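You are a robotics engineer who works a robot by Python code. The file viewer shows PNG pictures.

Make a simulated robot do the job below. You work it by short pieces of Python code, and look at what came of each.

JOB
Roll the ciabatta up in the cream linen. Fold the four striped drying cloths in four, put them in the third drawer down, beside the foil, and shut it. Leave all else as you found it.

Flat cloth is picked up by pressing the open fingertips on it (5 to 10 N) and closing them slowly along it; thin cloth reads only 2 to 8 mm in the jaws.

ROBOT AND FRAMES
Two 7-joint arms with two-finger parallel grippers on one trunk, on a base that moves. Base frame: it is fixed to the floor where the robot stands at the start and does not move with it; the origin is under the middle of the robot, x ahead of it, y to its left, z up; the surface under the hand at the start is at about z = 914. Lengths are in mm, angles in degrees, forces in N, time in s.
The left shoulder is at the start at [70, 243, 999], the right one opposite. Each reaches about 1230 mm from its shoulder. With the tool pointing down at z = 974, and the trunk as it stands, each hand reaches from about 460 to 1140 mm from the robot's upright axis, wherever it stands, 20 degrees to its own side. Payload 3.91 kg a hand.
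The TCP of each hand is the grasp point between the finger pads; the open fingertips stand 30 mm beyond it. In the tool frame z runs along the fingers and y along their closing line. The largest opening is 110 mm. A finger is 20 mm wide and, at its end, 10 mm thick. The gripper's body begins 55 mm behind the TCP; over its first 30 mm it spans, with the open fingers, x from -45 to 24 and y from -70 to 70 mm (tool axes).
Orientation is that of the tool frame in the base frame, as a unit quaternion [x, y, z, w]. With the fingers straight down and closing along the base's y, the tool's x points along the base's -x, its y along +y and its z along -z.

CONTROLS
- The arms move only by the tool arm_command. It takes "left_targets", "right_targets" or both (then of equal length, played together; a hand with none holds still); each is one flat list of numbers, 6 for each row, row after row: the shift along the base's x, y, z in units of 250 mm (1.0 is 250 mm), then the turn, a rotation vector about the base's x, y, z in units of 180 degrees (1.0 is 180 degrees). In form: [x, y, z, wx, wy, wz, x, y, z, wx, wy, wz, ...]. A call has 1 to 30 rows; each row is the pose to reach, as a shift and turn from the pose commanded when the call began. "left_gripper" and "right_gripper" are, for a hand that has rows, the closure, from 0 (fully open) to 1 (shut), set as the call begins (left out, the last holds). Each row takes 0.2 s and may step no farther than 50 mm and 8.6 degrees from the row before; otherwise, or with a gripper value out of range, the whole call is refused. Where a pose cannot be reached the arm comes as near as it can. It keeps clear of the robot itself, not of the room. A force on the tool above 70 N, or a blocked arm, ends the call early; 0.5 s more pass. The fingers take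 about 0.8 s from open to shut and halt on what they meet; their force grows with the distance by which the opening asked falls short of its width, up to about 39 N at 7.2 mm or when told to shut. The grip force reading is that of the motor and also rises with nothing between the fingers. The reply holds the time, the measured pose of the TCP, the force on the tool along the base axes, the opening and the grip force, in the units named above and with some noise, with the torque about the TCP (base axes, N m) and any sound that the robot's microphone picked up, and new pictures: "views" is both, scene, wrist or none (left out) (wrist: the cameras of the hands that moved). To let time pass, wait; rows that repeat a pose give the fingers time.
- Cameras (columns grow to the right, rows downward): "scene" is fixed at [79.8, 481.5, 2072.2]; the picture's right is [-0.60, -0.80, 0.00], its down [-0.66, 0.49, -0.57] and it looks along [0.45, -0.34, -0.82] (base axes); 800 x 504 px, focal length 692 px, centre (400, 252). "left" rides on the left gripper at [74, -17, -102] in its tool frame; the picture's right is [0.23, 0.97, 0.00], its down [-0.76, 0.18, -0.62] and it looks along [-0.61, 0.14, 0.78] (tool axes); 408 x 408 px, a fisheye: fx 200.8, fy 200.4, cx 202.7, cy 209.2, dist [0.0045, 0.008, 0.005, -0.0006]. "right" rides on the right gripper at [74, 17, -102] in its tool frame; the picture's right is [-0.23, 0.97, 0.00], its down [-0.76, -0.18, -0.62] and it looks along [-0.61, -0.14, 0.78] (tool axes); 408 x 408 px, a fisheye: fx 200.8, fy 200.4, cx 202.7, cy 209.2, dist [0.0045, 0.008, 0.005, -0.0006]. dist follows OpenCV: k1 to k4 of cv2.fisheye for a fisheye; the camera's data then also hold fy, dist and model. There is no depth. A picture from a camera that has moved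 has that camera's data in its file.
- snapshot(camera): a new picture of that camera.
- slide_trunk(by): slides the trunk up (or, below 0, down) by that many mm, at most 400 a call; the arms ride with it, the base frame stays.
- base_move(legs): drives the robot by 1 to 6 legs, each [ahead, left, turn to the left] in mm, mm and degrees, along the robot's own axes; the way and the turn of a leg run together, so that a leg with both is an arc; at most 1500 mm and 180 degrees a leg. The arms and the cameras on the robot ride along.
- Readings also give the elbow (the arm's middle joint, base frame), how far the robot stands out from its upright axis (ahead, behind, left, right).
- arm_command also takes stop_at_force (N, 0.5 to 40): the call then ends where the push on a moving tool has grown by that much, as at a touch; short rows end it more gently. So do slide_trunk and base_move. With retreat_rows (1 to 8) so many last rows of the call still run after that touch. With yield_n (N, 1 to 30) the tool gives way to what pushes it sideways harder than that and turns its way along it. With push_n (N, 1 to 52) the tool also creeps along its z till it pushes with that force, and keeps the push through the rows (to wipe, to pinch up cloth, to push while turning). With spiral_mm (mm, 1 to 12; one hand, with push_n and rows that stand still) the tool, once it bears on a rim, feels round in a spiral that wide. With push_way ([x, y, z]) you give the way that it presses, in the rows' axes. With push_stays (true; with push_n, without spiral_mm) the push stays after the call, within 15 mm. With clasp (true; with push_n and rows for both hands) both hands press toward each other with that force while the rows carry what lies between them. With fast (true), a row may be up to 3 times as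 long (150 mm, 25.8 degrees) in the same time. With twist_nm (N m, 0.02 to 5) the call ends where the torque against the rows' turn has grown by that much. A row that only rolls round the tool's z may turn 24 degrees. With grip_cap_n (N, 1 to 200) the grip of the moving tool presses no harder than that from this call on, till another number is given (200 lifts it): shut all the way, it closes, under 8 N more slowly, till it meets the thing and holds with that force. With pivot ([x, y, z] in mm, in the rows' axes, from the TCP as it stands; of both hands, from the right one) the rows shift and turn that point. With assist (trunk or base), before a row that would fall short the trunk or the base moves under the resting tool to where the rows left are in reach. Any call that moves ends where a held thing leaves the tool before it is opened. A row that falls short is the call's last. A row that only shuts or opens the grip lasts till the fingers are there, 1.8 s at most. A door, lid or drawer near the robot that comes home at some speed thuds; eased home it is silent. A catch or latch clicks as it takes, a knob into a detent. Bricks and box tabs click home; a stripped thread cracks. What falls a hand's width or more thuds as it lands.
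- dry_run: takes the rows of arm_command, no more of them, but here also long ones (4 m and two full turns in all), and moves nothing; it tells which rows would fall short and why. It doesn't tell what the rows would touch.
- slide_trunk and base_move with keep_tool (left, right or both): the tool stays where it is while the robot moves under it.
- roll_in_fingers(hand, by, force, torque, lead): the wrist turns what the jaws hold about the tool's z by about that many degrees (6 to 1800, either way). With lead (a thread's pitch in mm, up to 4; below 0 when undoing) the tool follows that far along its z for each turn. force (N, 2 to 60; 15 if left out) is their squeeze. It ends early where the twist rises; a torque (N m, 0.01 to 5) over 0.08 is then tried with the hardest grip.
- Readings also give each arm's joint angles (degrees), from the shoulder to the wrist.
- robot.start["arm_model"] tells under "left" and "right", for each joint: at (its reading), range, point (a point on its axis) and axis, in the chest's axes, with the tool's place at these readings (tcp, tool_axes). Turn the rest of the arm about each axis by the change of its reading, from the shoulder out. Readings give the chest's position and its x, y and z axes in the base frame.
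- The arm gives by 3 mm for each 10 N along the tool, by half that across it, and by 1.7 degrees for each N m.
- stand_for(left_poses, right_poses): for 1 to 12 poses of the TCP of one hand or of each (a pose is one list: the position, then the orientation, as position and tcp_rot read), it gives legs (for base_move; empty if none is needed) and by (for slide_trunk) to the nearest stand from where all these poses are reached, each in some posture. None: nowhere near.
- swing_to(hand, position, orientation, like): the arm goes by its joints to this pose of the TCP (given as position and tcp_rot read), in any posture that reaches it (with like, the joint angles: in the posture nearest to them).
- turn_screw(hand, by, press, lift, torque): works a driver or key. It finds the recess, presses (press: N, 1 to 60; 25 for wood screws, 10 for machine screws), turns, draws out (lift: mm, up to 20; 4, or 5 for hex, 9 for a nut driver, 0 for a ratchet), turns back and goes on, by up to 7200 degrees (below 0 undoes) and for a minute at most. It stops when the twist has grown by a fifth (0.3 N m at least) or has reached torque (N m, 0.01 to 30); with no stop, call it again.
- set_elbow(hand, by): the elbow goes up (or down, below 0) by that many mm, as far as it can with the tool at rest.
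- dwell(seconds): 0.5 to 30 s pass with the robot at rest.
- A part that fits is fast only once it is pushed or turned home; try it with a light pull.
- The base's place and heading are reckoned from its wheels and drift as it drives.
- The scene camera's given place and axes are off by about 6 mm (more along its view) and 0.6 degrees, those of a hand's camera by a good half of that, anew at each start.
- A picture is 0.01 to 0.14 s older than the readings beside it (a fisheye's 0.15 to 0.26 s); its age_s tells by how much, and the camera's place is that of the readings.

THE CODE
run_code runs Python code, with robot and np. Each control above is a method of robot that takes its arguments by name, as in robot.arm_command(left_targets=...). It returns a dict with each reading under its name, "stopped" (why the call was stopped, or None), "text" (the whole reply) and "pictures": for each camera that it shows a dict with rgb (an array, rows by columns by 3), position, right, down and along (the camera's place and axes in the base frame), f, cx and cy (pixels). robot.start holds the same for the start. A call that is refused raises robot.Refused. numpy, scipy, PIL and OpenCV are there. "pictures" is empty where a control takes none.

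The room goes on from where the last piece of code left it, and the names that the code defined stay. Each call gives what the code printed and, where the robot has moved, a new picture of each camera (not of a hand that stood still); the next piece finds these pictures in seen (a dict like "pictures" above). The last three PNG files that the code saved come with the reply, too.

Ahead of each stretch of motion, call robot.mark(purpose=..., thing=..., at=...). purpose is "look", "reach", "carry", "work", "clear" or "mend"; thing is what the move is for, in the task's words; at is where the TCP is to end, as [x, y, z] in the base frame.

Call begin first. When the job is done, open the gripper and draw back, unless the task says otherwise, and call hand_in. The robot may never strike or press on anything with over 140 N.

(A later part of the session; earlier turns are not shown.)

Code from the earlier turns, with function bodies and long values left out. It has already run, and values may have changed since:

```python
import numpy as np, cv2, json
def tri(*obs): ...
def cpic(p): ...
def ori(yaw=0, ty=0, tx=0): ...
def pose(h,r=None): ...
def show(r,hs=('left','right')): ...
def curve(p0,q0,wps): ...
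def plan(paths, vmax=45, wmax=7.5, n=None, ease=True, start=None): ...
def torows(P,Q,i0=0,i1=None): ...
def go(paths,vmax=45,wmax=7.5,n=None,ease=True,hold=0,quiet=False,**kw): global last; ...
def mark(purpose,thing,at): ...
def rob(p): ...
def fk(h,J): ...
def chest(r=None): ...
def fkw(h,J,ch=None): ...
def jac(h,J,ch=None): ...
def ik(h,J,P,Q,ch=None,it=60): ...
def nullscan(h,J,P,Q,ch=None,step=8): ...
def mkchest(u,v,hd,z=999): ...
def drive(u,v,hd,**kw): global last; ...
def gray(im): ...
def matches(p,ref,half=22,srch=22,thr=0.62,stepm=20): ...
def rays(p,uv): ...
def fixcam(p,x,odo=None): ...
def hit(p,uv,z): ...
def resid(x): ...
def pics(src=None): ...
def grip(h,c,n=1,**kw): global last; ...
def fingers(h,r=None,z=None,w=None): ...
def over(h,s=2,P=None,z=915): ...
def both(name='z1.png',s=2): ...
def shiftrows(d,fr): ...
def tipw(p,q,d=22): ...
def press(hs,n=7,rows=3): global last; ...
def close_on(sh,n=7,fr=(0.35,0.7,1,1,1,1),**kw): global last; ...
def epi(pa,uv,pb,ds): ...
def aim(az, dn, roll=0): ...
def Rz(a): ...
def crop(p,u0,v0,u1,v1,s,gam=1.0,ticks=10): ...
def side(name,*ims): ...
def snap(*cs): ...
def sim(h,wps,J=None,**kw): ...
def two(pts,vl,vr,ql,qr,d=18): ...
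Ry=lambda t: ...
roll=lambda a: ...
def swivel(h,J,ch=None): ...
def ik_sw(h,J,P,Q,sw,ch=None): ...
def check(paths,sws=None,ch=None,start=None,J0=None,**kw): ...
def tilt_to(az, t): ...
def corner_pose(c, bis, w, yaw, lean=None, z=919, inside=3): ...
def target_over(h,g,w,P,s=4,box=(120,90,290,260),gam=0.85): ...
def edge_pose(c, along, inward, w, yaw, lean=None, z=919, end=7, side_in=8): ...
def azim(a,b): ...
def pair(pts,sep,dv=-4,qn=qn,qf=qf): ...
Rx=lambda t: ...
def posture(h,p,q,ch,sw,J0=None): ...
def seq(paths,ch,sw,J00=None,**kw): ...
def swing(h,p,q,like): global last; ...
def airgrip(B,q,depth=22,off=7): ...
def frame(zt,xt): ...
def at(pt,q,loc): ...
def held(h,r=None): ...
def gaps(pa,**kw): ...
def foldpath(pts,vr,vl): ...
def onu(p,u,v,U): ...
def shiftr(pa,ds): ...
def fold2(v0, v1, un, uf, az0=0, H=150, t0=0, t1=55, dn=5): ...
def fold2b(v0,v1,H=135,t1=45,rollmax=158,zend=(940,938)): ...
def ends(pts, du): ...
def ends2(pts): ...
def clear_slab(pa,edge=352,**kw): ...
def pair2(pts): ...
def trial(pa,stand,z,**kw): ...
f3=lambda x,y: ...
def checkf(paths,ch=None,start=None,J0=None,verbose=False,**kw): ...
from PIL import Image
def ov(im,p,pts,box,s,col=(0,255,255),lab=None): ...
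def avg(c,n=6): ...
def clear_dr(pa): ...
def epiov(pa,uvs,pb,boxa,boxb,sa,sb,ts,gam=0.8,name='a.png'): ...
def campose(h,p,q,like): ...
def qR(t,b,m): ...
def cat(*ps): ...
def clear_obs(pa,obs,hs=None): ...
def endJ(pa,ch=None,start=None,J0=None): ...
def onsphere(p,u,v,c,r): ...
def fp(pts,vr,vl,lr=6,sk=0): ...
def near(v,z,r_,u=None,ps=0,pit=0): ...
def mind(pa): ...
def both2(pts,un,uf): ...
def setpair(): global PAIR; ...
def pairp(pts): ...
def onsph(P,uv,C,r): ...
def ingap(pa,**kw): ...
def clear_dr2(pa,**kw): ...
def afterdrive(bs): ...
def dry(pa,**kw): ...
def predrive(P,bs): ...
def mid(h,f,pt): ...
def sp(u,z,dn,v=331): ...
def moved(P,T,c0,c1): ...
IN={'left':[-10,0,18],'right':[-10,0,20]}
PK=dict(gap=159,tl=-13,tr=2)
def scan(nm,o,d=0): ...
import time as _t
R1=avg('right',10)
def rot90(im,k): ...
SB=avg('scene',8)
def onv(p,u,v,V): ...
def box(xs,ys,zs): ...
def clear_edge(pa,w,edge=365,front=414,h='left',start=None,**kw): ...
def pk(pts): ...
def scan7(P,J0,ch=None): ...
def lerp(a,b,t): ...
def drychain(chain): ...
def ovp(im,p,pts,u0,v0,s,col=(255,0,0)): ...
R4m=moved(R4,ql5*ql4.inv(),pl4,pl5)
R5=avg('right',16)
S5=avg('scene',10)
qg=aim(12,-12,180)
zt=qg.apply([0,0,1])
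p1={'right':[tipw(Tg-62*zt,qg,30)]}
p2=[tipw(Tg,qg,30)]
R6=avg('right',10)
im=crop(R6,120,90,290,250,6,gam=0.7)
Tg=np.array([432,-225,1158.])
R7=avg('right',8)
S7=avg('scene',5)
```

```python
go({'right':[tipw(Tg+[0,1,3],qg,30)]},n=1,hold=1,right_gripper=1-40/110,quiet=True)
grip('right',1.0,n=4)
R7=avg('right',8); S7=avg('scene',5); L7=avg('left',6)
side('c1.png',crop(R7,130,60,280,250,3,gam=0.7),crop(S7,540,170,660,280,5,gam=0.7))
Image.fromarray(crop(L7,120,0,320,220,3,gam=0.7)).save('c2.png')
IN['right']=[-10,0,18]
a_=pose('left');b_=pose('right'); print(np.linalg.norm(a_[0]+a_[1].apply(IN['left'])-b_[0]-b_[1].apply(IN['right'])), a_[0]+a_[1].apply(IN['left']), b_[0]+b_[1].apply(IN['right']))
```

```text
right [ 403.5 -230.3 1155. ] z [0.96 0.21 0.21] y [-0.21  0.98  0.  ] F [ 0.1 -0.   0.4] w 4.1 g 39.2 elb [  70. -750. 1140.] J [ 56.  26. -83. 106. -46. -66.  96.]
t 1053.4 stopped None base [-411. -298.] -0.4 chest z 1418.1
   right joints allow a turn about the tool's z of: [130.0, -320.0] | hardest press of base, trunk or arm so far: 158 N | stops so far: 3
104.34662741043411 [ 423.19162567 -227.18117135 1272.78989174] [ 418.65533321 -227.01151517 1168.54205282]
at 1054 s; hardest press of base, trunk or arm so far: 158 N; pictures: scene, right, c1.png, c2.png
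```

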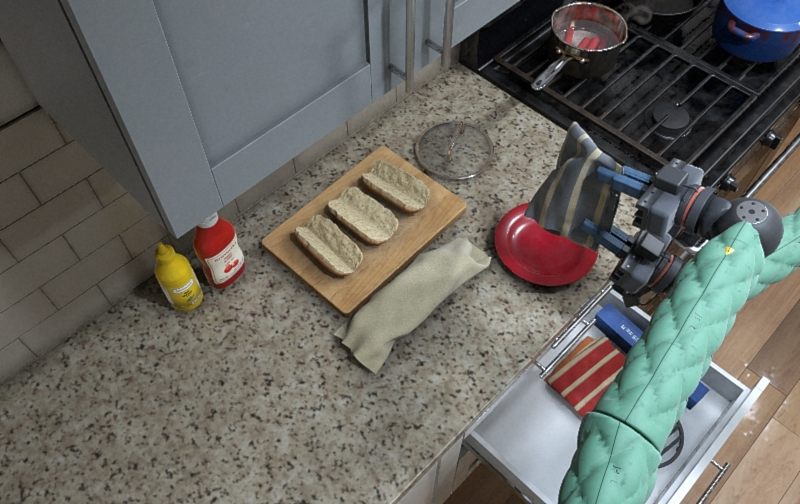

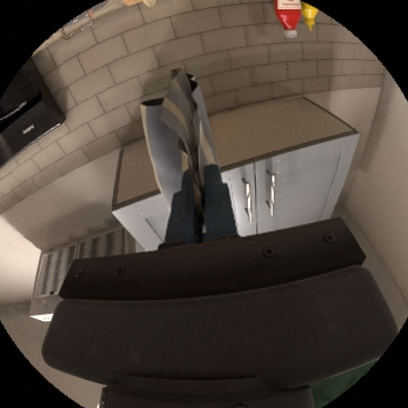

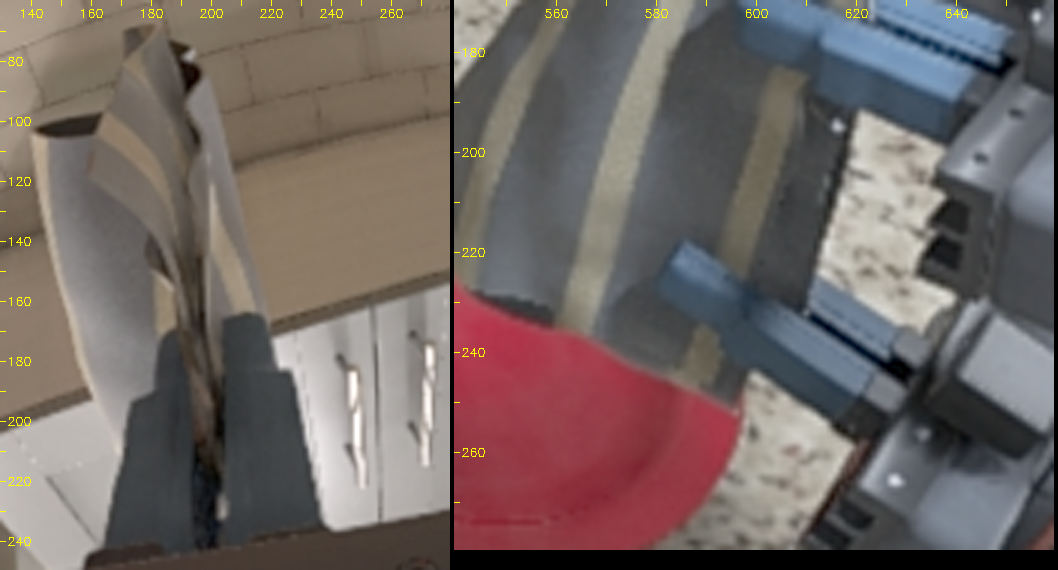

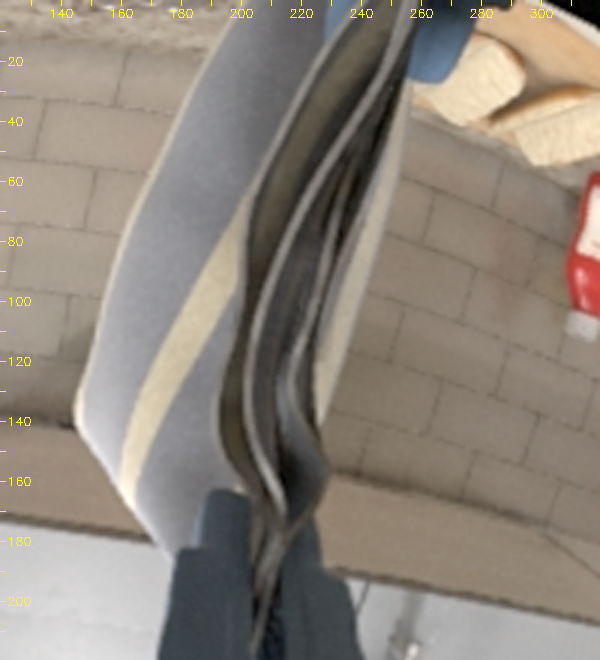

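```python
PK.update(gap=105,tl=-7,tr=12,lroll=100); g=PK['gap']
cur=pk([(431,-226,1221,2.5,9,90,104)])
for h in cur: print(h,np.round(cur[h][0][0]-pose(h)[0],1),round(np.degrees((cur[h][0][1]*pose(h)[1].inv()).magnitude()),1))
sp_=pk([(428,-250,1212,5,7,62,g-3),(410,-285,1195,11,4,30,g-2),(372,-325,1160,18,1,0,g)])
dn_=pk([(312,-346,1080,24,0),(285,-346,890,28,0),(296,-346,745,29,0)])
ld_=pk([(382,-348,640,28,2),(352,-348,615,29,2),(313,-348,590,31,1),(281,-348,562,34,0)])
print(ingap(sp_,vmax=25,wmax=6)); mind(cat(sp_,dn_,ld_)); drychain(cat(sp_,dn_,ld_)); checkf(cat(sp_,dn_,ld_)); clear_dr2(cat(sp_,dn_,ld_))
```

```text
left [ 0.4 -2.5  0.3] 9.9
right [-0.5 -0.2  1.7] 4.1
[104. 104. 103. 102. 102. 102. 102. 101. 101. 101. 102. 104. 105. 105. 105. 105. 105.]
hand to hand 8
every row is in reach
left free end [ 17.  19. -67.  73. -41. -41. 175.] min [ 17.  18. -77.  73. -42. -87.  81.] max [ 69.  36. -56. 124.  -5. -41. 175.] elb [-163.   89.  924.] ['J7']
right free end [  47.   27. -118.   76.  -34.  -49.   46.] min [  47.   26. -118.   75.  -45.  -66.   14.] max [ 86.  47. -83. 127.  -3. -46.  96.] elb [  12. -756. 1068.] []
left clear: handles, upper front, trivet, foil, slab, drawer front [  4. -32.  52. 102.  61.  65.]
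right clear: handles, upper front, trivet, foil, slab, drawer front [  4. -29.  49.  20.  60.  64.]
at 1054 s; hardest press of base, trunk or arm so far: 158 N; pictures: scene
```

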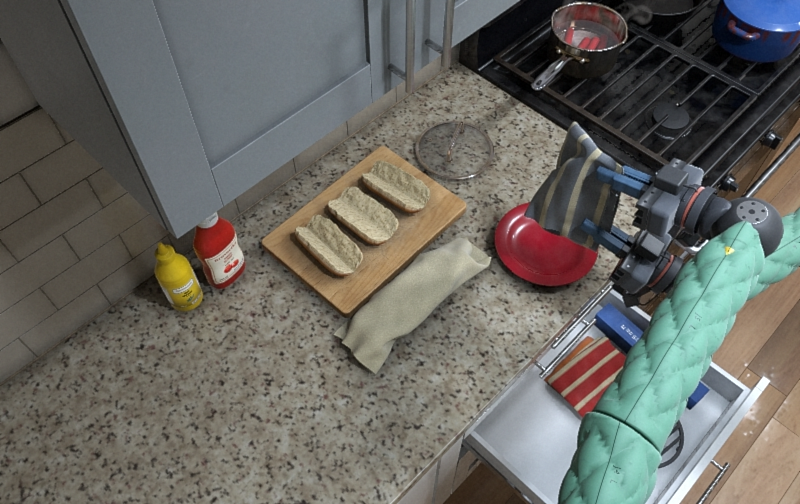

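```python
PK.update(gap=105,tl=-11,tr=15,lroll=100); g=PK['gap']
sp_=pk([(428,-250,1212,5,7,62,g-3),(410,-285,1195,11,4,30,g-2),(372,-325,1160,18,1,0,g-1)])
m=mind(sp_)
if m>15:
    mark('carry','striped drying cloth (blue)',(281,-348,562))
    go(sp_,vmax=22,wmax=6,hold=2)
    _t.sleep(1.5)
    R7=avg('right',6); S7=avg('scene',5); L7=avg('left',6)
    side('c1.png',crop(L7,90,20,320,250,2,gam=0.7),crop(R7,90,20,320,250,2,gam=0.7),crop(S7,590,180,720,300,4,gam=0.7))
```

```text
hand to hand 20
left [ 346.1 -260.  1169.7] z [ 0.94 -0.17 -0.3 ] y [-0.27  0.17 -0.95] F [ 1.  -2.1  0.9] w 4.1 g 39.2 elb [ -27.  207. 1063.] J [ 38.  32. -55. 124.  -8. -71. 142.]
right [ 349.1 -392.5 1168. ] z [ 0.92  0.27 -0.29] y [-0.3  -0.   -0.95] F [-0.4  0.3  0. ] w 4.1 g 38.6 elb [  55. -904. 1390.] J [  88.   46. -111.  125.   -5.  -61.   16.]
t 1058.0 stopped None base [-411. -298.] -0.4 chest z 1420.1
   left joints allow a turn about the tool's z of: [360.0, -80.0] | right joints allow a turn about the tool's z of: [260.0, -220.0] | hardest press of base, trunk or arm so far: 158 N | stops so far: 3
at 1058 s; hardest press of base, trunk or arm so far: 158 N; pictures: scene, right, left, c1.png
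```

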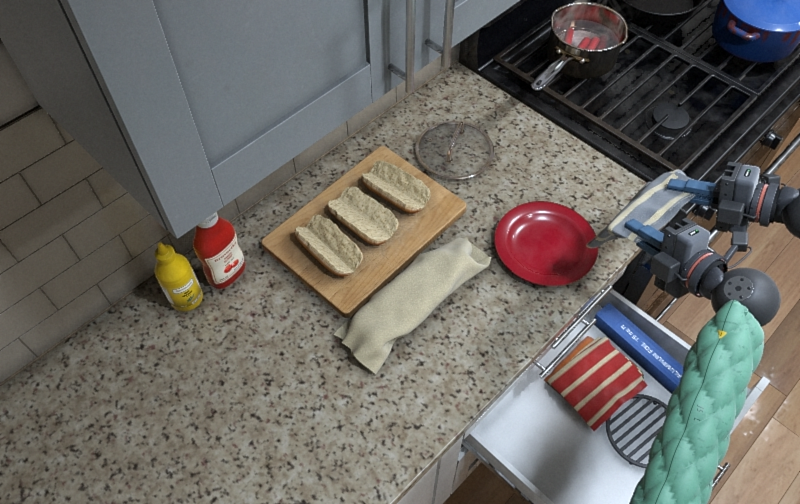

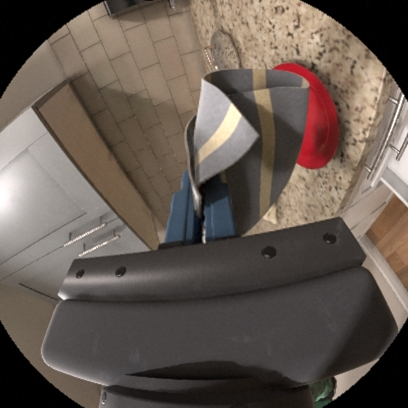

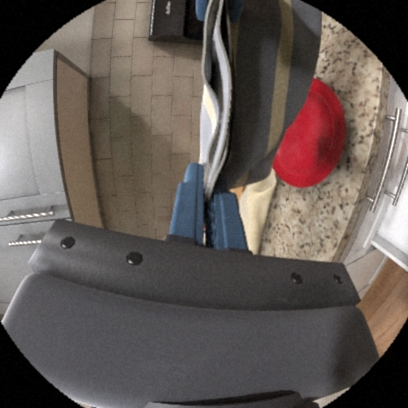

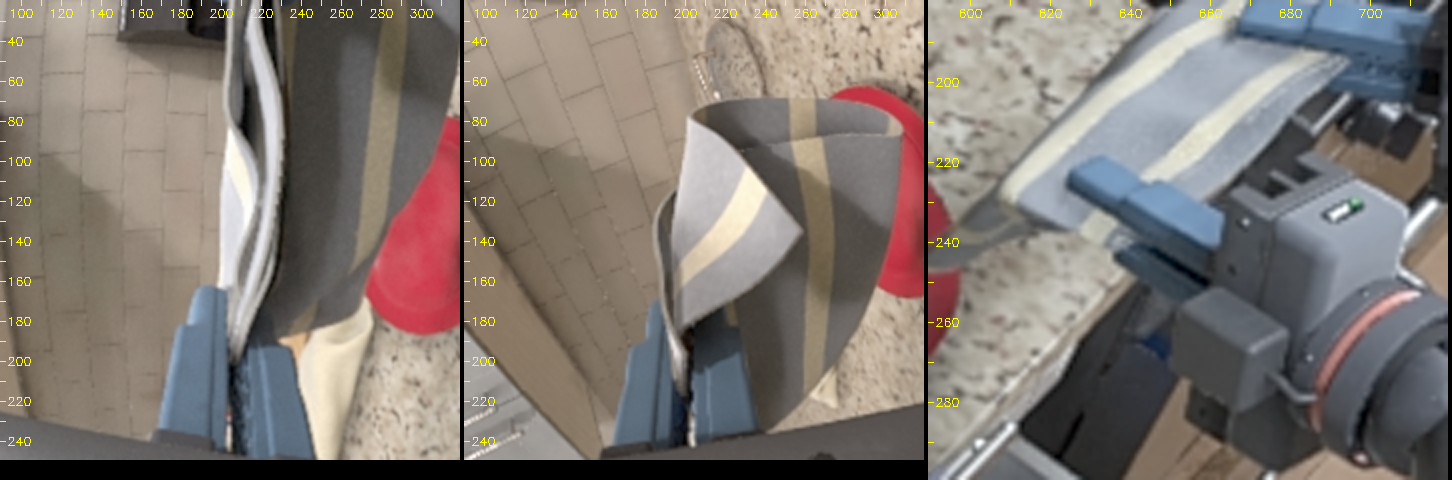

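```python
PK.update(gap=106,lroll=102)
dn_=pk([(312,-340,1075,24,0),(285,-346,890,28,0),(298,-346,735,29,0)])
m=mind(dn_); dry(dn_); clear_dr2(dn_)
if m>12:
    go(dn_,vmax=36,wmax=6,hold=3)
    _t.sleep(2)
    R8=avg('right',6); S8=avg('scene',6); L8=avg('left',6)
    Image.fromarray(crop(S8,530,300,700,440,5,gam=0.8)).save('c1.png')
    side('c2.png',crop(L8,170,0,380,250,2,gam=0.7),crop(R8,150,30,360,250,2,gam=0.7))
```

```text
hand to hand 23
every row is in reach
left clear: handles, upper front, trivet, foil, slab, drawer front [ 71.  28. 215. 188.  59. 202.]
right clear: handles, upper front, trivet, foil, slab, drawer front [ 72.  25. 212. 174.  59. 200.]
left [ 275.7 -279.8  749.3] z [ 0.86 -0.19 -0.48] y [-0.44  0.2  -0.88] F [ 1.1 -1.8  0.9] w 4.1 g 39.6 elb [-215.  132.  926.] J [ 12.  23. -53.  96. -31. -43. 150.]
right [ 275.4 -412.7  746.9] z [ 0.84  0.26 -0.47] y [-0.49 -0.01 -0.87] F [0.1 0.2 0.3] w 4.1 g 39.1 elb [  34. -835. 1166.] J [  58.   36. -119.   98.  -30.  -55.   36.]
t 1061.9 stopped None base [-411. -298.] -0.4 chest z 1418.6
   left joints allow a turn about the tool's z of: [360.0, -80.0] | right joints allow a turn about the tool's z of: [280.0, -230.0] | hardest press of base, trunk or arm so far: 158 N | stops so far: 3
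at 1062 s; hardest press of base, trunk or arm so far: 158 N; pictures: scene, right, left, c1.png, c2.png
```

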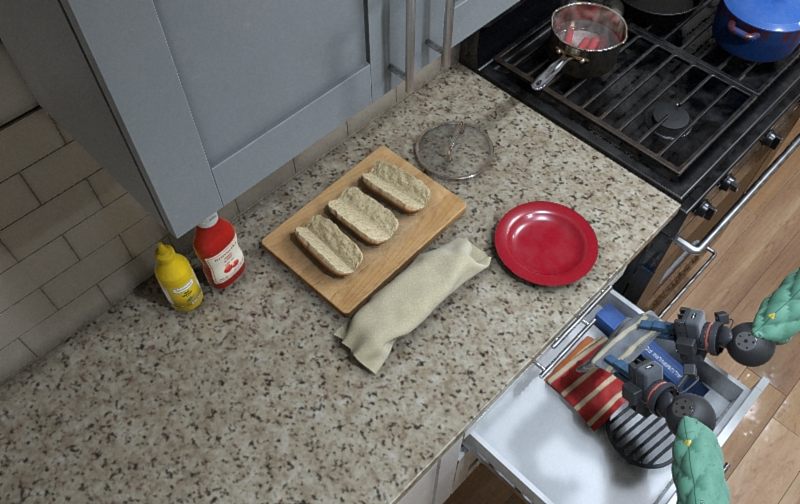

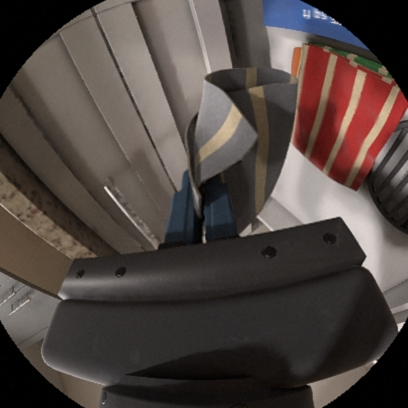

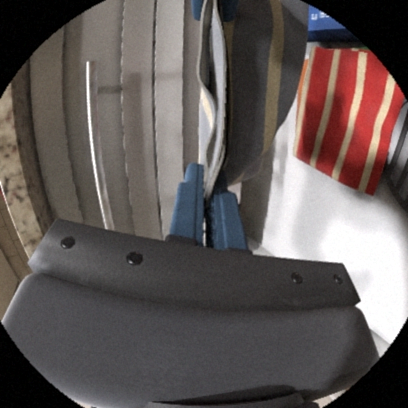

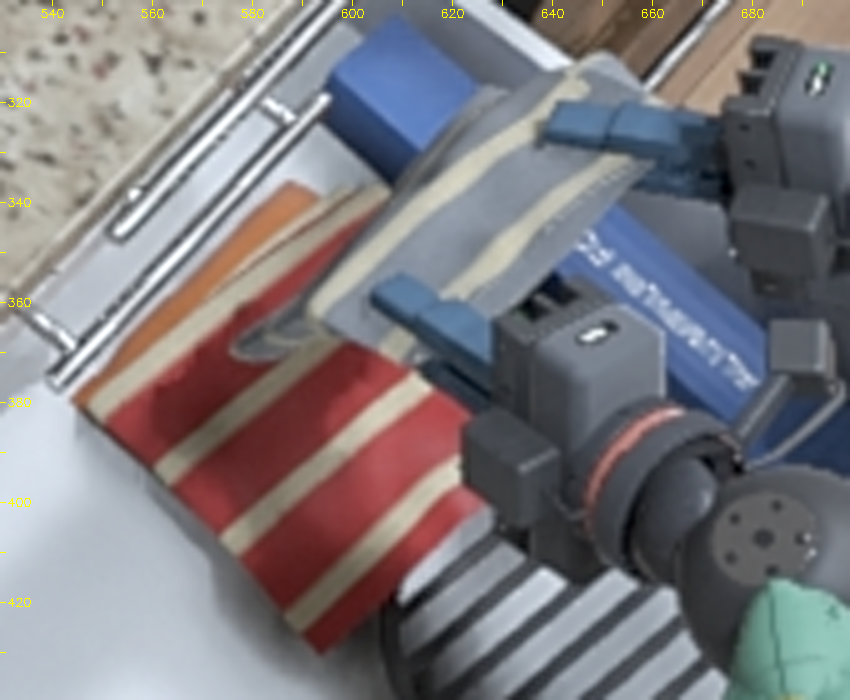

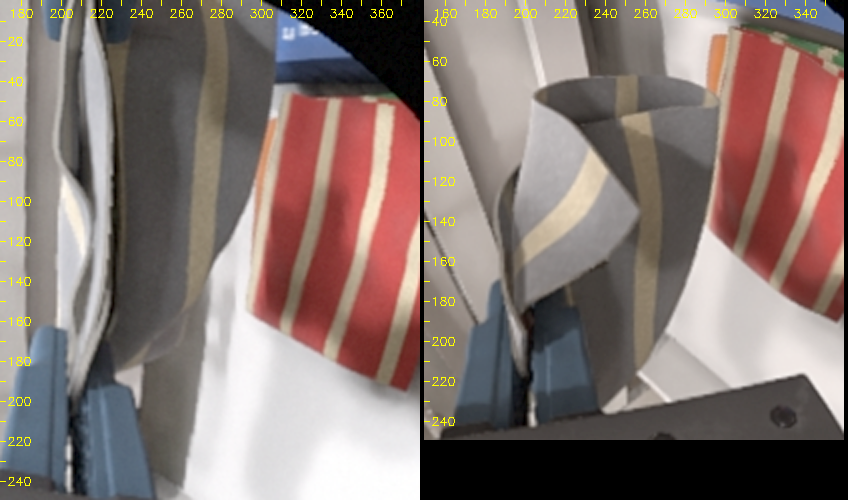

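```python
print('red far-left',tri((L8,294,156),(R8,293,143),(S8,548,382)),tri((L8,294,156),(R8,293,143)))
print('red near-left',tri((L8,373,195),(R8,358,190),(S8,594,430)),tri((L8,373,195),(R8,358,190)))
print('red far-right',tri((L8,314,49),(R8,303,44),(S8,607,337)),tri((L8,314,49),(R8,303,44)))
print('blue low-left',tri((L8,266,165),(S8,576,369)),tri((L8,266,165),(R8,255,210)))
print('L2 corner',tri((R8,257,136),(S8,668,325)))
L8=avg('left',8); R8=avg('right',8)
Image.fromarray(cv2.resize((255*(L8['rgb']/255.)**0.7).astype(np.uint8),None,fx=2.4,fy=2.4,interpolation=cv2.INTER_CUBIC)).save('c1.png')
Image.fromarray(crop(R8,170,0,400,250,4,gam=0.7)).save('c2.png')
for px in [(296,82),(294,120),(285,160),(270,195)]:
    print(px,[np.round(onu(R8,*px,U)).astype(int).tolist() for U in (305,320,335,350)])
for px in [(306,10),(303,50),(295,95),(275,140),(266,165)]:
    print(px,[np.round(onu(L8,*px,U)).astype(int).tolist() for U in (305,320,335,350)])
```

```text
red far-left (array([ 384.4, -271. ,  501.8]), [3.5, 2.6, 3.6]) (array([ 390.8, -268. ,  495.5]), [1.5, 1.5])
red near-left (array([ 234.9, -256.3,  491.8]), [3.8, 2.1, 4.8]) (array([ 238.2, -253.4,  486.6]), [1.2, 1.2])
red far-right (array([ 355.7, -459.4,  520.2]), [8.5, 7.2, 6.1]) (array([ 372.5, -460.5,  497.9]), [2.8, 2.8])
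blue low-left (array([ 335.8, -277.3,  632.2]), [1.5, 1.5]) (array([ 309.5, -287.1,  666.3]), [4.7, 4.7])
L2 corner (array([ 247.7, -461.8,  722.4]), [0.7, 0.7])
(296, 82) [[305, -445, 616], [320, -437, 595], [335, -428, 574], [350, -419, 552]]
(294, 120) [[305, -404, 617], [320, -390, 596], [335, -375, 575], [350, -360, 553]]
(285, 160) [[305, -356, 628], [320, -334, 608], [335, -313, 588], [350, -292, 568]]
(270, 195) [[305, -311, 651], [320, -284, 634], [335, -256, 617], [350, -229, 601]]
(306, 10) [[305, -458, 616], [320, -473, 594], [335, -488, 571], [350, -503, 549]]
(303, 50) [[305, -407, 622], [320, -416, 600], [335, -426, 579], [350, -435, 557]]
(295, 95) [[305, -357, 632], [320, -360, 612], [335, -363, 591], [350, -366, 571]]
(275, 140) [[305, -311, 656], [320, -308, 638], [335, -306, 621], [350, -303, 604]]
(266, 165) [[305, -287, 664], [320, -282, 648], [335, -276, 631], [350, -271, 615]]
at 1062 s; hardest press of base, trunk or arm so far: 158 N; pictures: c1.png, c2.png
```

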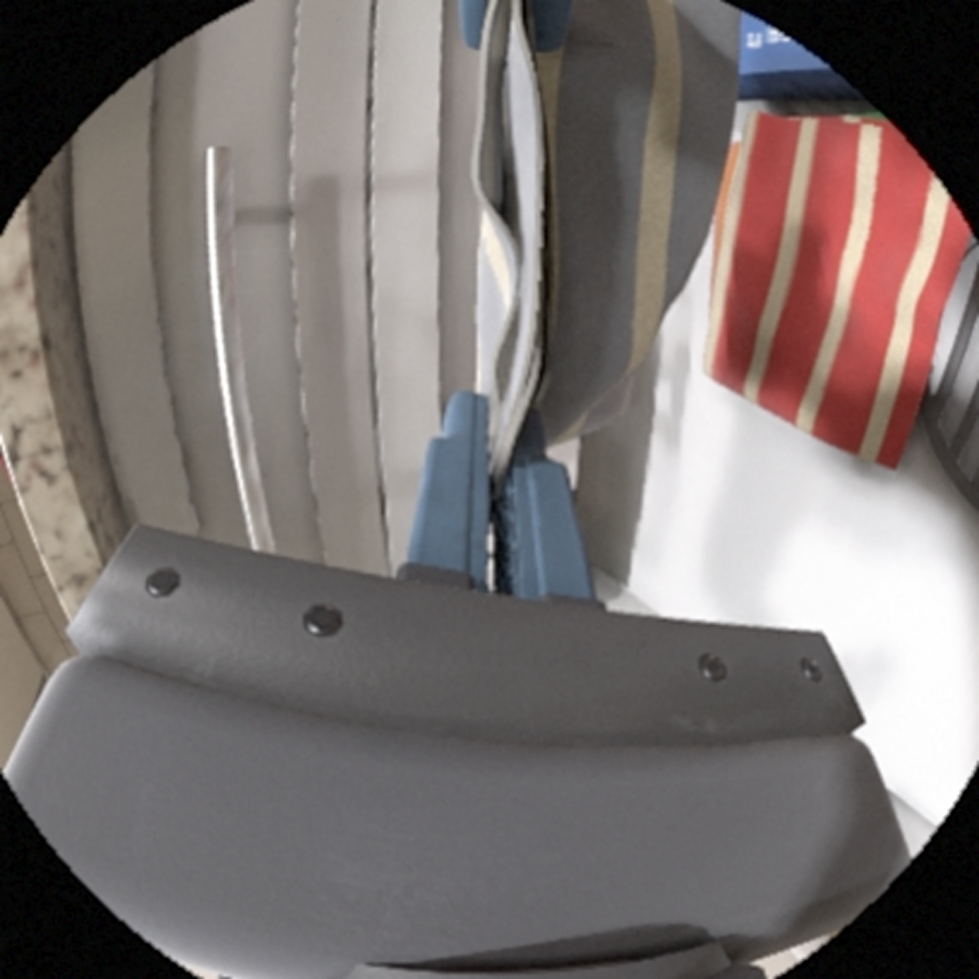

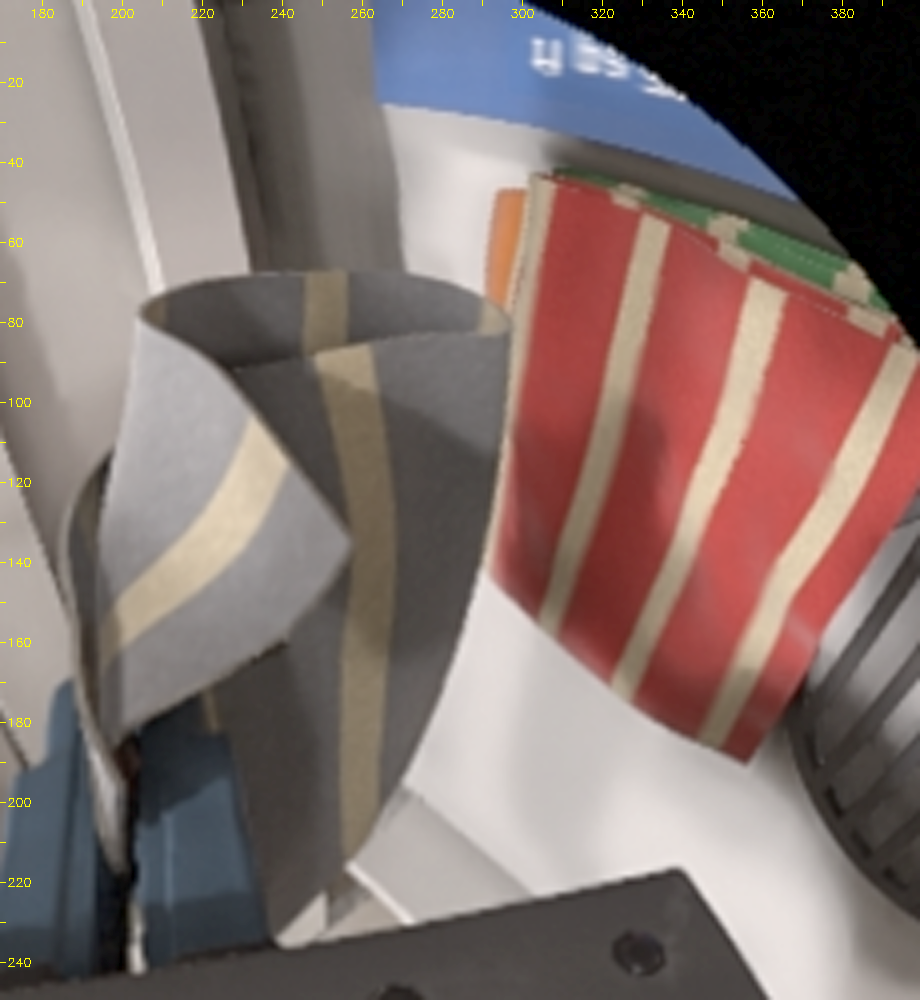

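```python
print('handle 2 end',tri((R1,345,54),(SB,541,376)),'handle 1 end',tri((R1,263,55),(SB,553,347)), 'far end h1',tri((L8,91,62),(SB,598,299)))
in_=pk([(340,-344,672,28,2,-2),(366,-343,646,27,4,-3),(379,-343,636,27,5,-3)])
ld_=pk([(378,-343,619,27,5,-2),(348,-343,606,28,4,-1),(308,-343,584,30,2,0),(275,-343,556,33,0,0)])
al=cat(in_,ld_); mind(al); dry(al); clear_dr2(al,vmax=10)
for h,(Ps,Qs) in plan(al,vmax=8).items():
    print(h,round(min(np.linalg.norm((p+q.apply(box((-10,10),(-13,13),(30,20,10,0,-20))))[:,[0,2]]-[390,663],axis=1).min() for p,q in zip(Ps,Qs))-6))
```

```text
handle 2 end (array([ 376.7, -192.3,  669.3]), [1.4, 1.4]) handle 1 end (array([ 375.9, -191.7,  810.4]), [0.3, 0.3]) far end h1 (array([ 379.5, -372.6,  797.5]), [14.0, 14.0])
hand to hand 24
every row is in reach
left clear: handles, upper front, trivet, foil, slab, drawer front [  1.  25.  44. 107.  74.  54.]
right clear: handles, upper front, trivet, foil, slab, drawer front [-6. 10. 39. 17. 78. 53.]
left 10
right 1
at 1062 s; hardest press of base, trunk or arm so far: 158 N; pictures: scene
```

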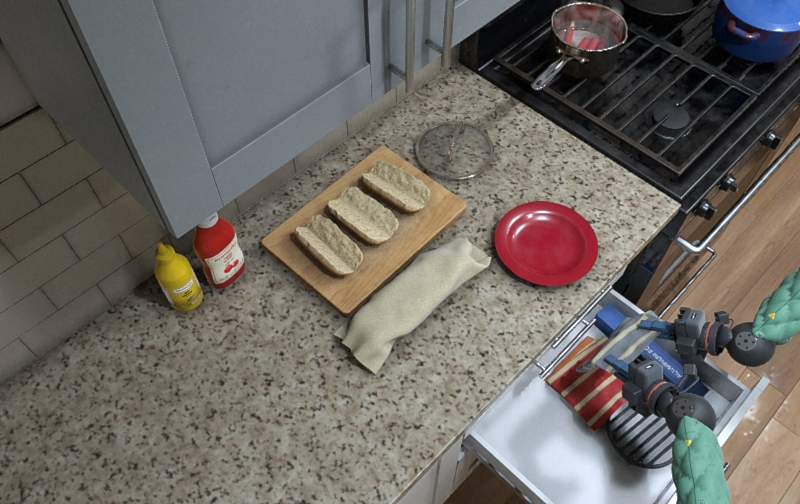

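```python
in_=pk([(334,-344,672,28,2,-1),(356,-343,645,27,4,-2),(367,-343,634,26,5,-2)])
for h,(Ps,Qs) in plan(in_,vmax=8).items():
    print(h,round(min(np.linalg.norm((p+q.apply(box((-10,10),(-13,13),(30,20,10,0,-20))))[:,[0,2]]-[382,665],axis=1).min() for p,q in zip(Ps,Qs))-6))
go(in_,vmax=16,wmax=3.5,hold=3)
_t.sleep(1)
R9=avg('right',6); S9=avg('scene',6); L9=avg('left',6)
side('c1.png',crop(L9,170,0,380,250,3,gam=0.6),crop(R9,170,20,380,250,3,gam=0.6))
Image.fromarray(crop(S9,530,300,700,440,5,gam=0.8)).save('c2.png')
```

```text
left 15
right 7
left [ 339.4 -279.5  645.4] z [ 0.89 -0.11 -0.43] y [-0.42  0.14 -0.9 ] F [ 0.8 -2.   1. ] w 4.1 g 38.9 elb [-260.  -38.  883.] J [  5.   4. -29.  74. -50. -23. 148.]
right [ 352.7 -411.9  646.5] z [ 0.84  0.33 -0.43] y [-0.44 -0.07 -0.9 ] F [-0.2  0.8  0.3] w 4.1 g 39.2 elb [  41. -768. 1112.] J [  53.   28. -117.   75.  -44.  -43.   48.]
t 1065.3 stopped None base [-411. -298.] -0.4 chest z 1418.6
   left joints allow a turn about the tool's z of: [360.0, -50.0] | right joints allow a turn about the tool's z of: [320.0, -240.0] | hardest press of base, trunk or arm so far: 158 N | stops so far: 3
at 1066 s; hardest press of base, trunk or arm so far: 158 N; pictures: scene, right, left, c1.png, c2.png
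```

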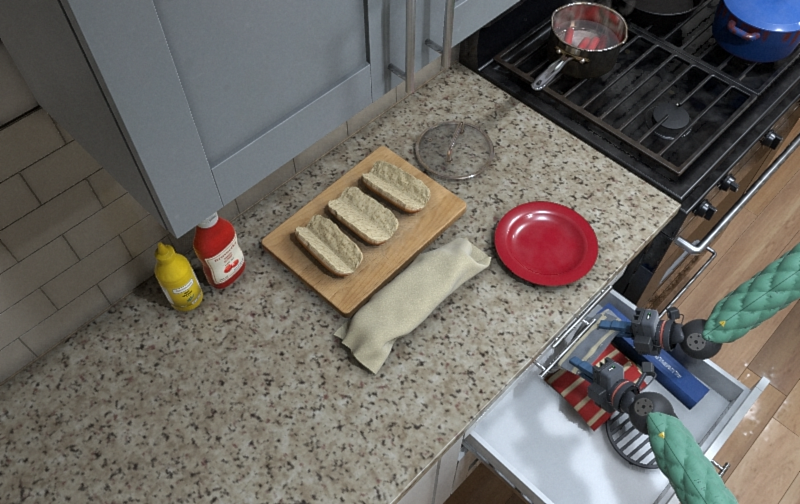

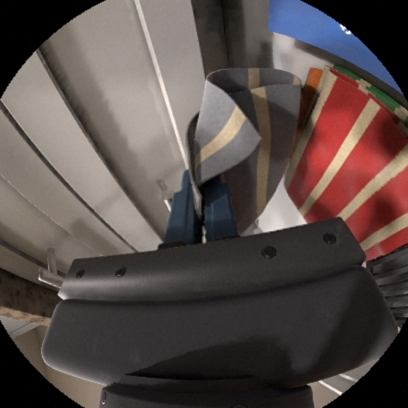

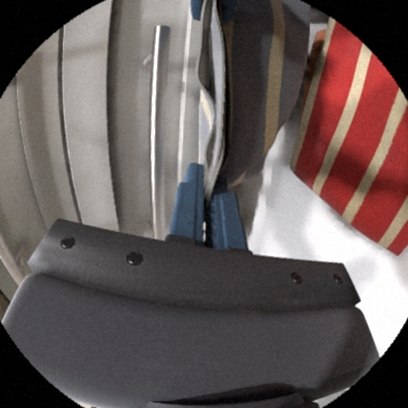

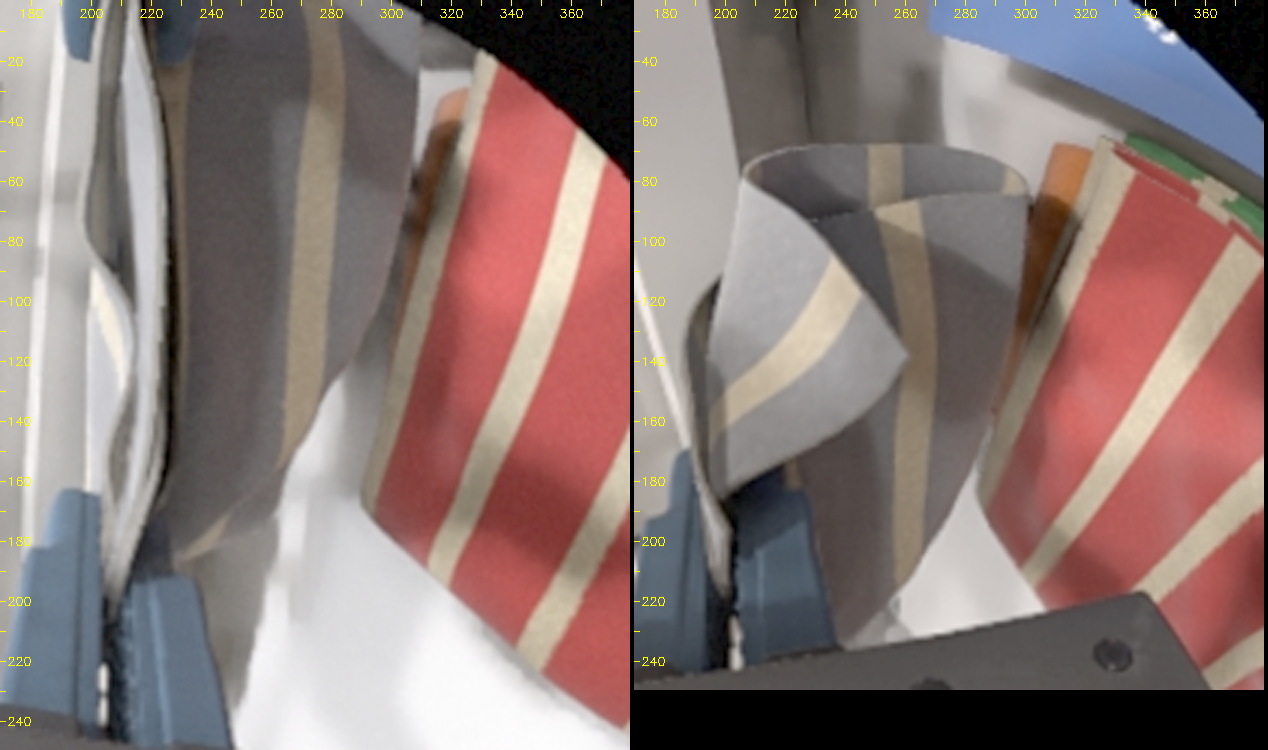

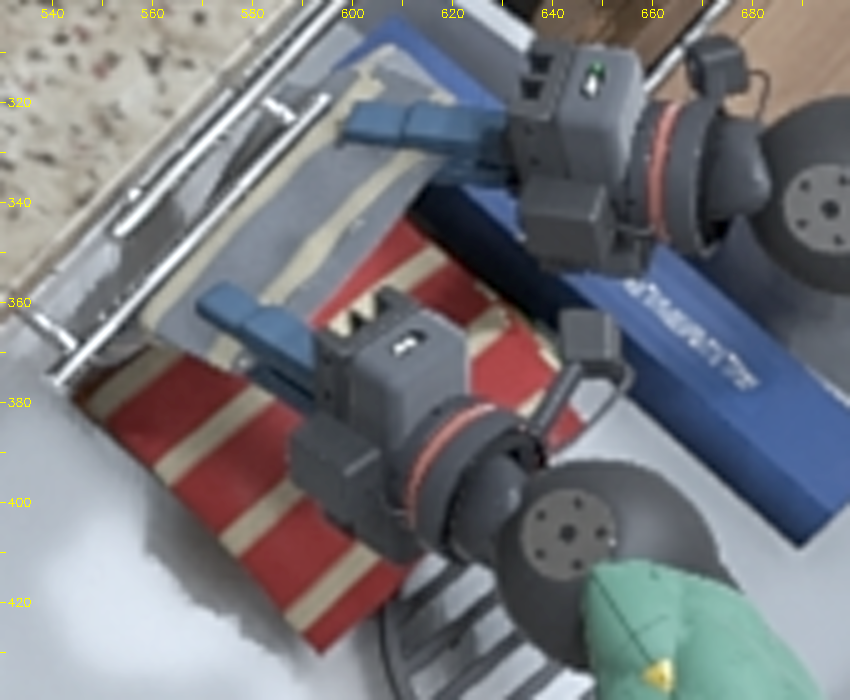

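```python
for px in [(301,86),(299,120),(289,160)]:
    print('R',px,[np.round(onu(R9,*px,U)).astype(int).tolist() for U in (370,380,390,400,410)])
for px in [(309,15),(307,50),(298,95),(278,135)]:
    print('L',px,[np.round(onu(L9,*px,U)).astype(int).tolist() for U in (370,380,390,400,410)])
print('red FR',tri((R9,326,65),(L9,330,17)),tri((R9,326,65),(R8,303,44)),'red FL',tri((R9,283,180),(L9,290,167)),'orange FR',tri((R9,311,68),(L9,318,31)))
```

```text
R (301, 86) [[370, -454, 542], [380, -447, 528], [390, -440, 513], [400, -433, 499], [410, -426, 485]]
R (299, 120) [[370, -420, 537], [380, -409, 522], [390, -398, 507], [400, -387, 492], [410, -376, 477]]
R (289, 160) [[370, -372, 539], [380, -355, 524], [390, -339, 509], [400, -322, 494], [410, -305, 479]]
L (309, 15) [[370, -435, 541], [380, -443, 528], [390, -450, 516], [400, -458, 503], [410, -466, 491]]
L (307, 50) [[370, -400, 538], [380, -405, 525], [390, -409, 513], [400, -414, 500], [410, -419, 487]]
L (298, 95) [[370, -355, 541], [380, -356, 529], [390, -357, 517], [400, -359, 504], [410, -360, 492]]
L (278, 135) [[370, -315, 558], [380, -313, 547], [390, -311, 536], [400, -309, 525], [410, -307, 514]]
red FR (array([ 382.6, -461.3,  487.8]), [0.1, 0.1]) (array([ 391.4, -456.3,  473.2]), [0.7, 0.7]) red FL (array([ 404.5, -268. ,  486.6]), [2.0, 2.0]) orange FR (array([ 404.2, -448.7,  478.4]), [0.4, 0.4])
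at 1066 s; hardest press of base, trunk or arm so far: 158 N; pictures: none, as the robot has not moved
```

```python
ld_=pk([(368,-342,607,26,5,-1),(340,-341,595,28,4,0),(303,-340,575,30,2,0),(273,-339,550,33,0,0)])
mind(ld_); dry(ld_); clear_dr2(ld_,vmax=10)
go(ld_,vmax=13,wmax=3.5,hold=2)
R9=avg('right',6); S9=avg('scene',6); L9=avg('left',6)
side('c1.png',crop(L9,130,0,340,250,3,gam=0.6),crop(R9,140,20,350,250,3,gam=0.6))
Image.fromarray(crop(S9,530,300,700,440,5,gam=0.8)).save('c2.png')
```

```text
hand to hand 24
every row is in reach
left clear: handles, upper front, trivet, foil, slab, drawer front [ 10.  35.  38. 107. 122.  49.]
right clear: handles, upper front, trivet, foil, slab, drawer front [  7.  21.  33.  17. 121.  48.]
left [ 252.1 -273.2  565.1] z [ 0.83 -0.19 -0.53] y [-0.49  0.2  -0.85] F [ 1. -2.  1.] w 4.1 g 39.2 elb [-305.  -13.  880.] J [  0.   6. -32.  72. -46. -19. 145.]
right [ 252.1 -406.4  563.6] z [ 0.81  0.26 -0.52] y [-0.54 -0.   -0.84] F [ 0.1  0.7 -0.3] w 4.1 g 39.3 elb [   0. -752. 1059.] J [  46.   26. -118.   74.  -41.  -48.   49.]
t 1069.1 stopped None base [-411. -298.] -0.4 chest z 1418.7
   left joints allow a turn about the tool's z of: [360.0, -80.0] | right joints allow a turn about the tool's z of: [310.0, -240.0] | hardest press of base, trunk or arm so far: 158 N | stops so far: 3
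at 1069 s; hardest press of base, trunk or arm so far: 158 N; pictures: scene, right, left, c1.png, c2.png
```

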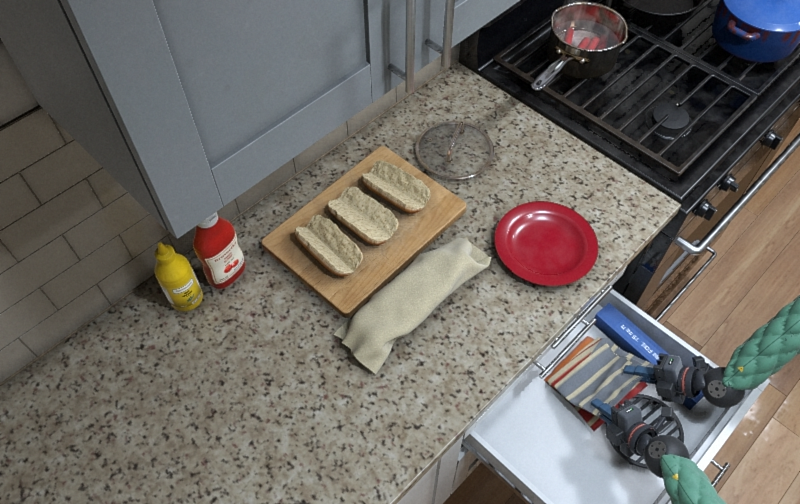

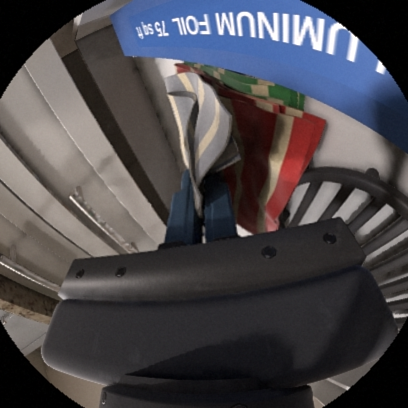

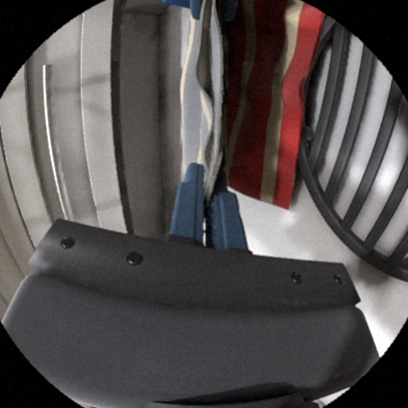

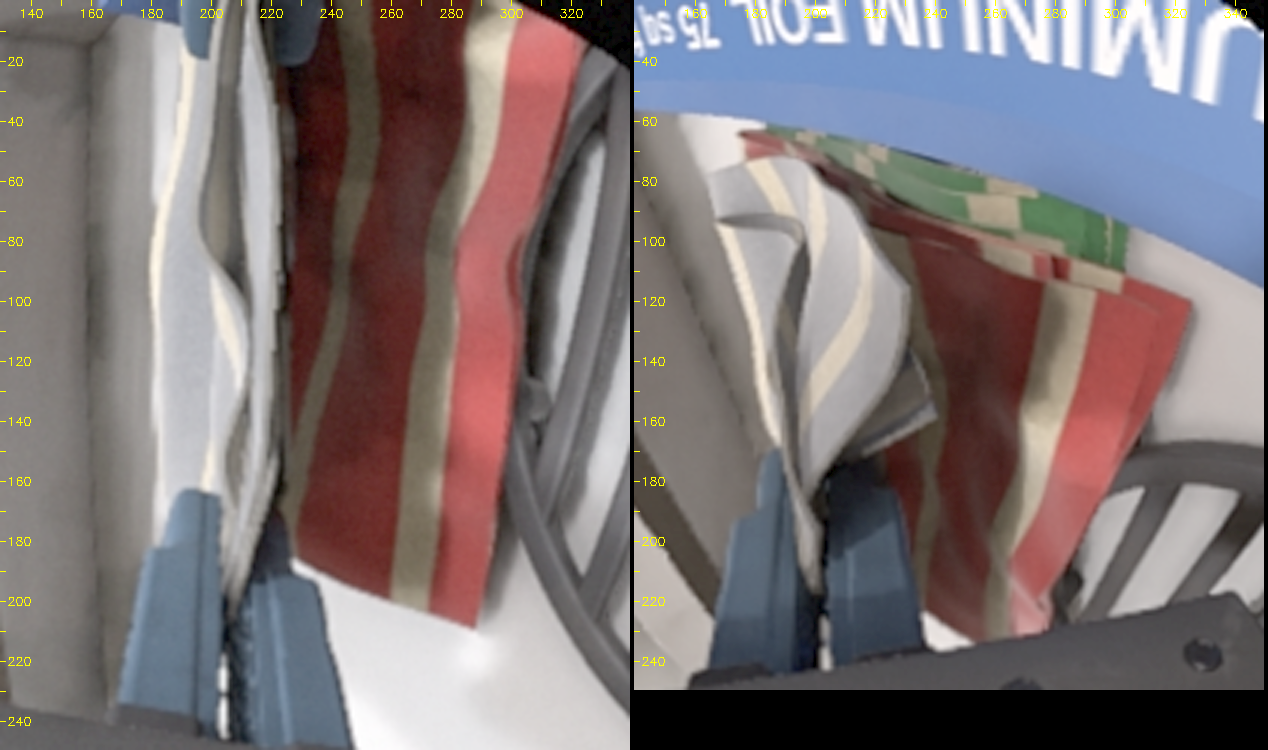

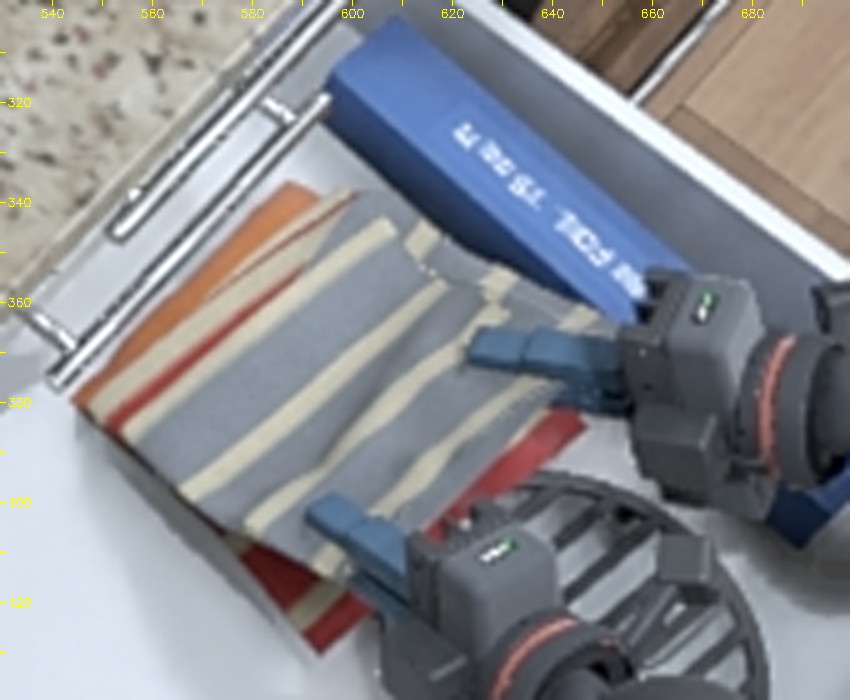

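```python
pl,ql=pose('left');pr,qr=pose('right')
pa={'left':[(pl+np.array(s),ql) for s in [(-24,4,6),(-54,10,22),(-70,22,105)]],'right':[(pr+np.array(s),qr) for s in [(-24,-8,6),(-54,-16,24),(-70,-18,105)]]}
clear_dr2(pa); dry(pa)
mark('clear','striped drying cloth (blue)',pa['left'][-1][0])
grip(['left','right'],1-17/110,n=2)
go(pa,vmax=20)
SA=avg('scene',8); RA=avg('right',6); LA=avg('left',6)
Image.fromarray(crop(SA,520,300,700,460,5)).save('c1.png')
side('c2.png',crop(LA,200,0,408,250,3,gam=0.8),crop(RA,180,30,388,280,3,gam=0.8))
```

```text
left clear: handles, upper front, trivet, foil, slab, drawer front [120. 122.  36. 107. 174.  31.]
right clear: handles, upper front, trivet, foil, slab, drawer front [123. 122.  33.  13. 177.  31.]
every row is in reach
left [ 252.  -272.6  565.3] z [ 0.83 -0.19 -0.53] y [-0.49  0.2  -0.85] F [ 0.9 -1.2  0.8] w 17.2 g 0.0 elb [-305.  -12.  880.] J [  0.   6. -32.  72. -46. -19. 145.]
right [ 252.  -406.1  564.1] z [ 0.81  0.26 -0.52] y [-0.54  0.   -0.84] F [-0.2 -0.1 -0.2] w 17.2 g 0.1 elb [  -1. -752. 1058.] J [  46.   26. -117.   74.  -40.  -48.   49.]
t 1070.0 stopped None base [-411. -298.] -0.4 chest z 1418.7
   left joints allow a turn about the tool's z of: [360.0, -80.0] | right joints allow a turn about the tool's z of: [310.0, -240.0] | hardest press of base, trunk or arm so far: 158 N | stops so far: 3
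left [ 182.3 -251.5  670.2] z [ 0.82 -0.19 -0.53] y [-0.5   0.2  -0.84] F [ 1.  -1.4  0.8] w 17.2 g 0.0 elb [-366.   80.  894.] J [ -6.  17. -37.  95. -33. -32. 137.]
right [ 181.8 -425.   668.7] z [ 0.81  0.27 -0.52] y [-0.54 -0.   -0.84] F [-0.2 -0.3  0.2] w 17.2 g 0.0 elb [  -9. -837. 1114.] J [  50.   36. -119.   97.  -36.  -57.   40.]
t 1072.6 stopped None base [-411. -298.] -0.4 chest z 1418.1
   left joints allow a turn about the tool's z of: [360.0, -80.0] | right joints allow a turn about the tool's z of: [290.0, -230.0] | hardest press of base, trunk or arm so far: 158 N | stops so far: 3
at 1073 s; hardest press of base, trunk or arm so far: 158 N; pictures: scene, right, left, c1.png, c2.png
```

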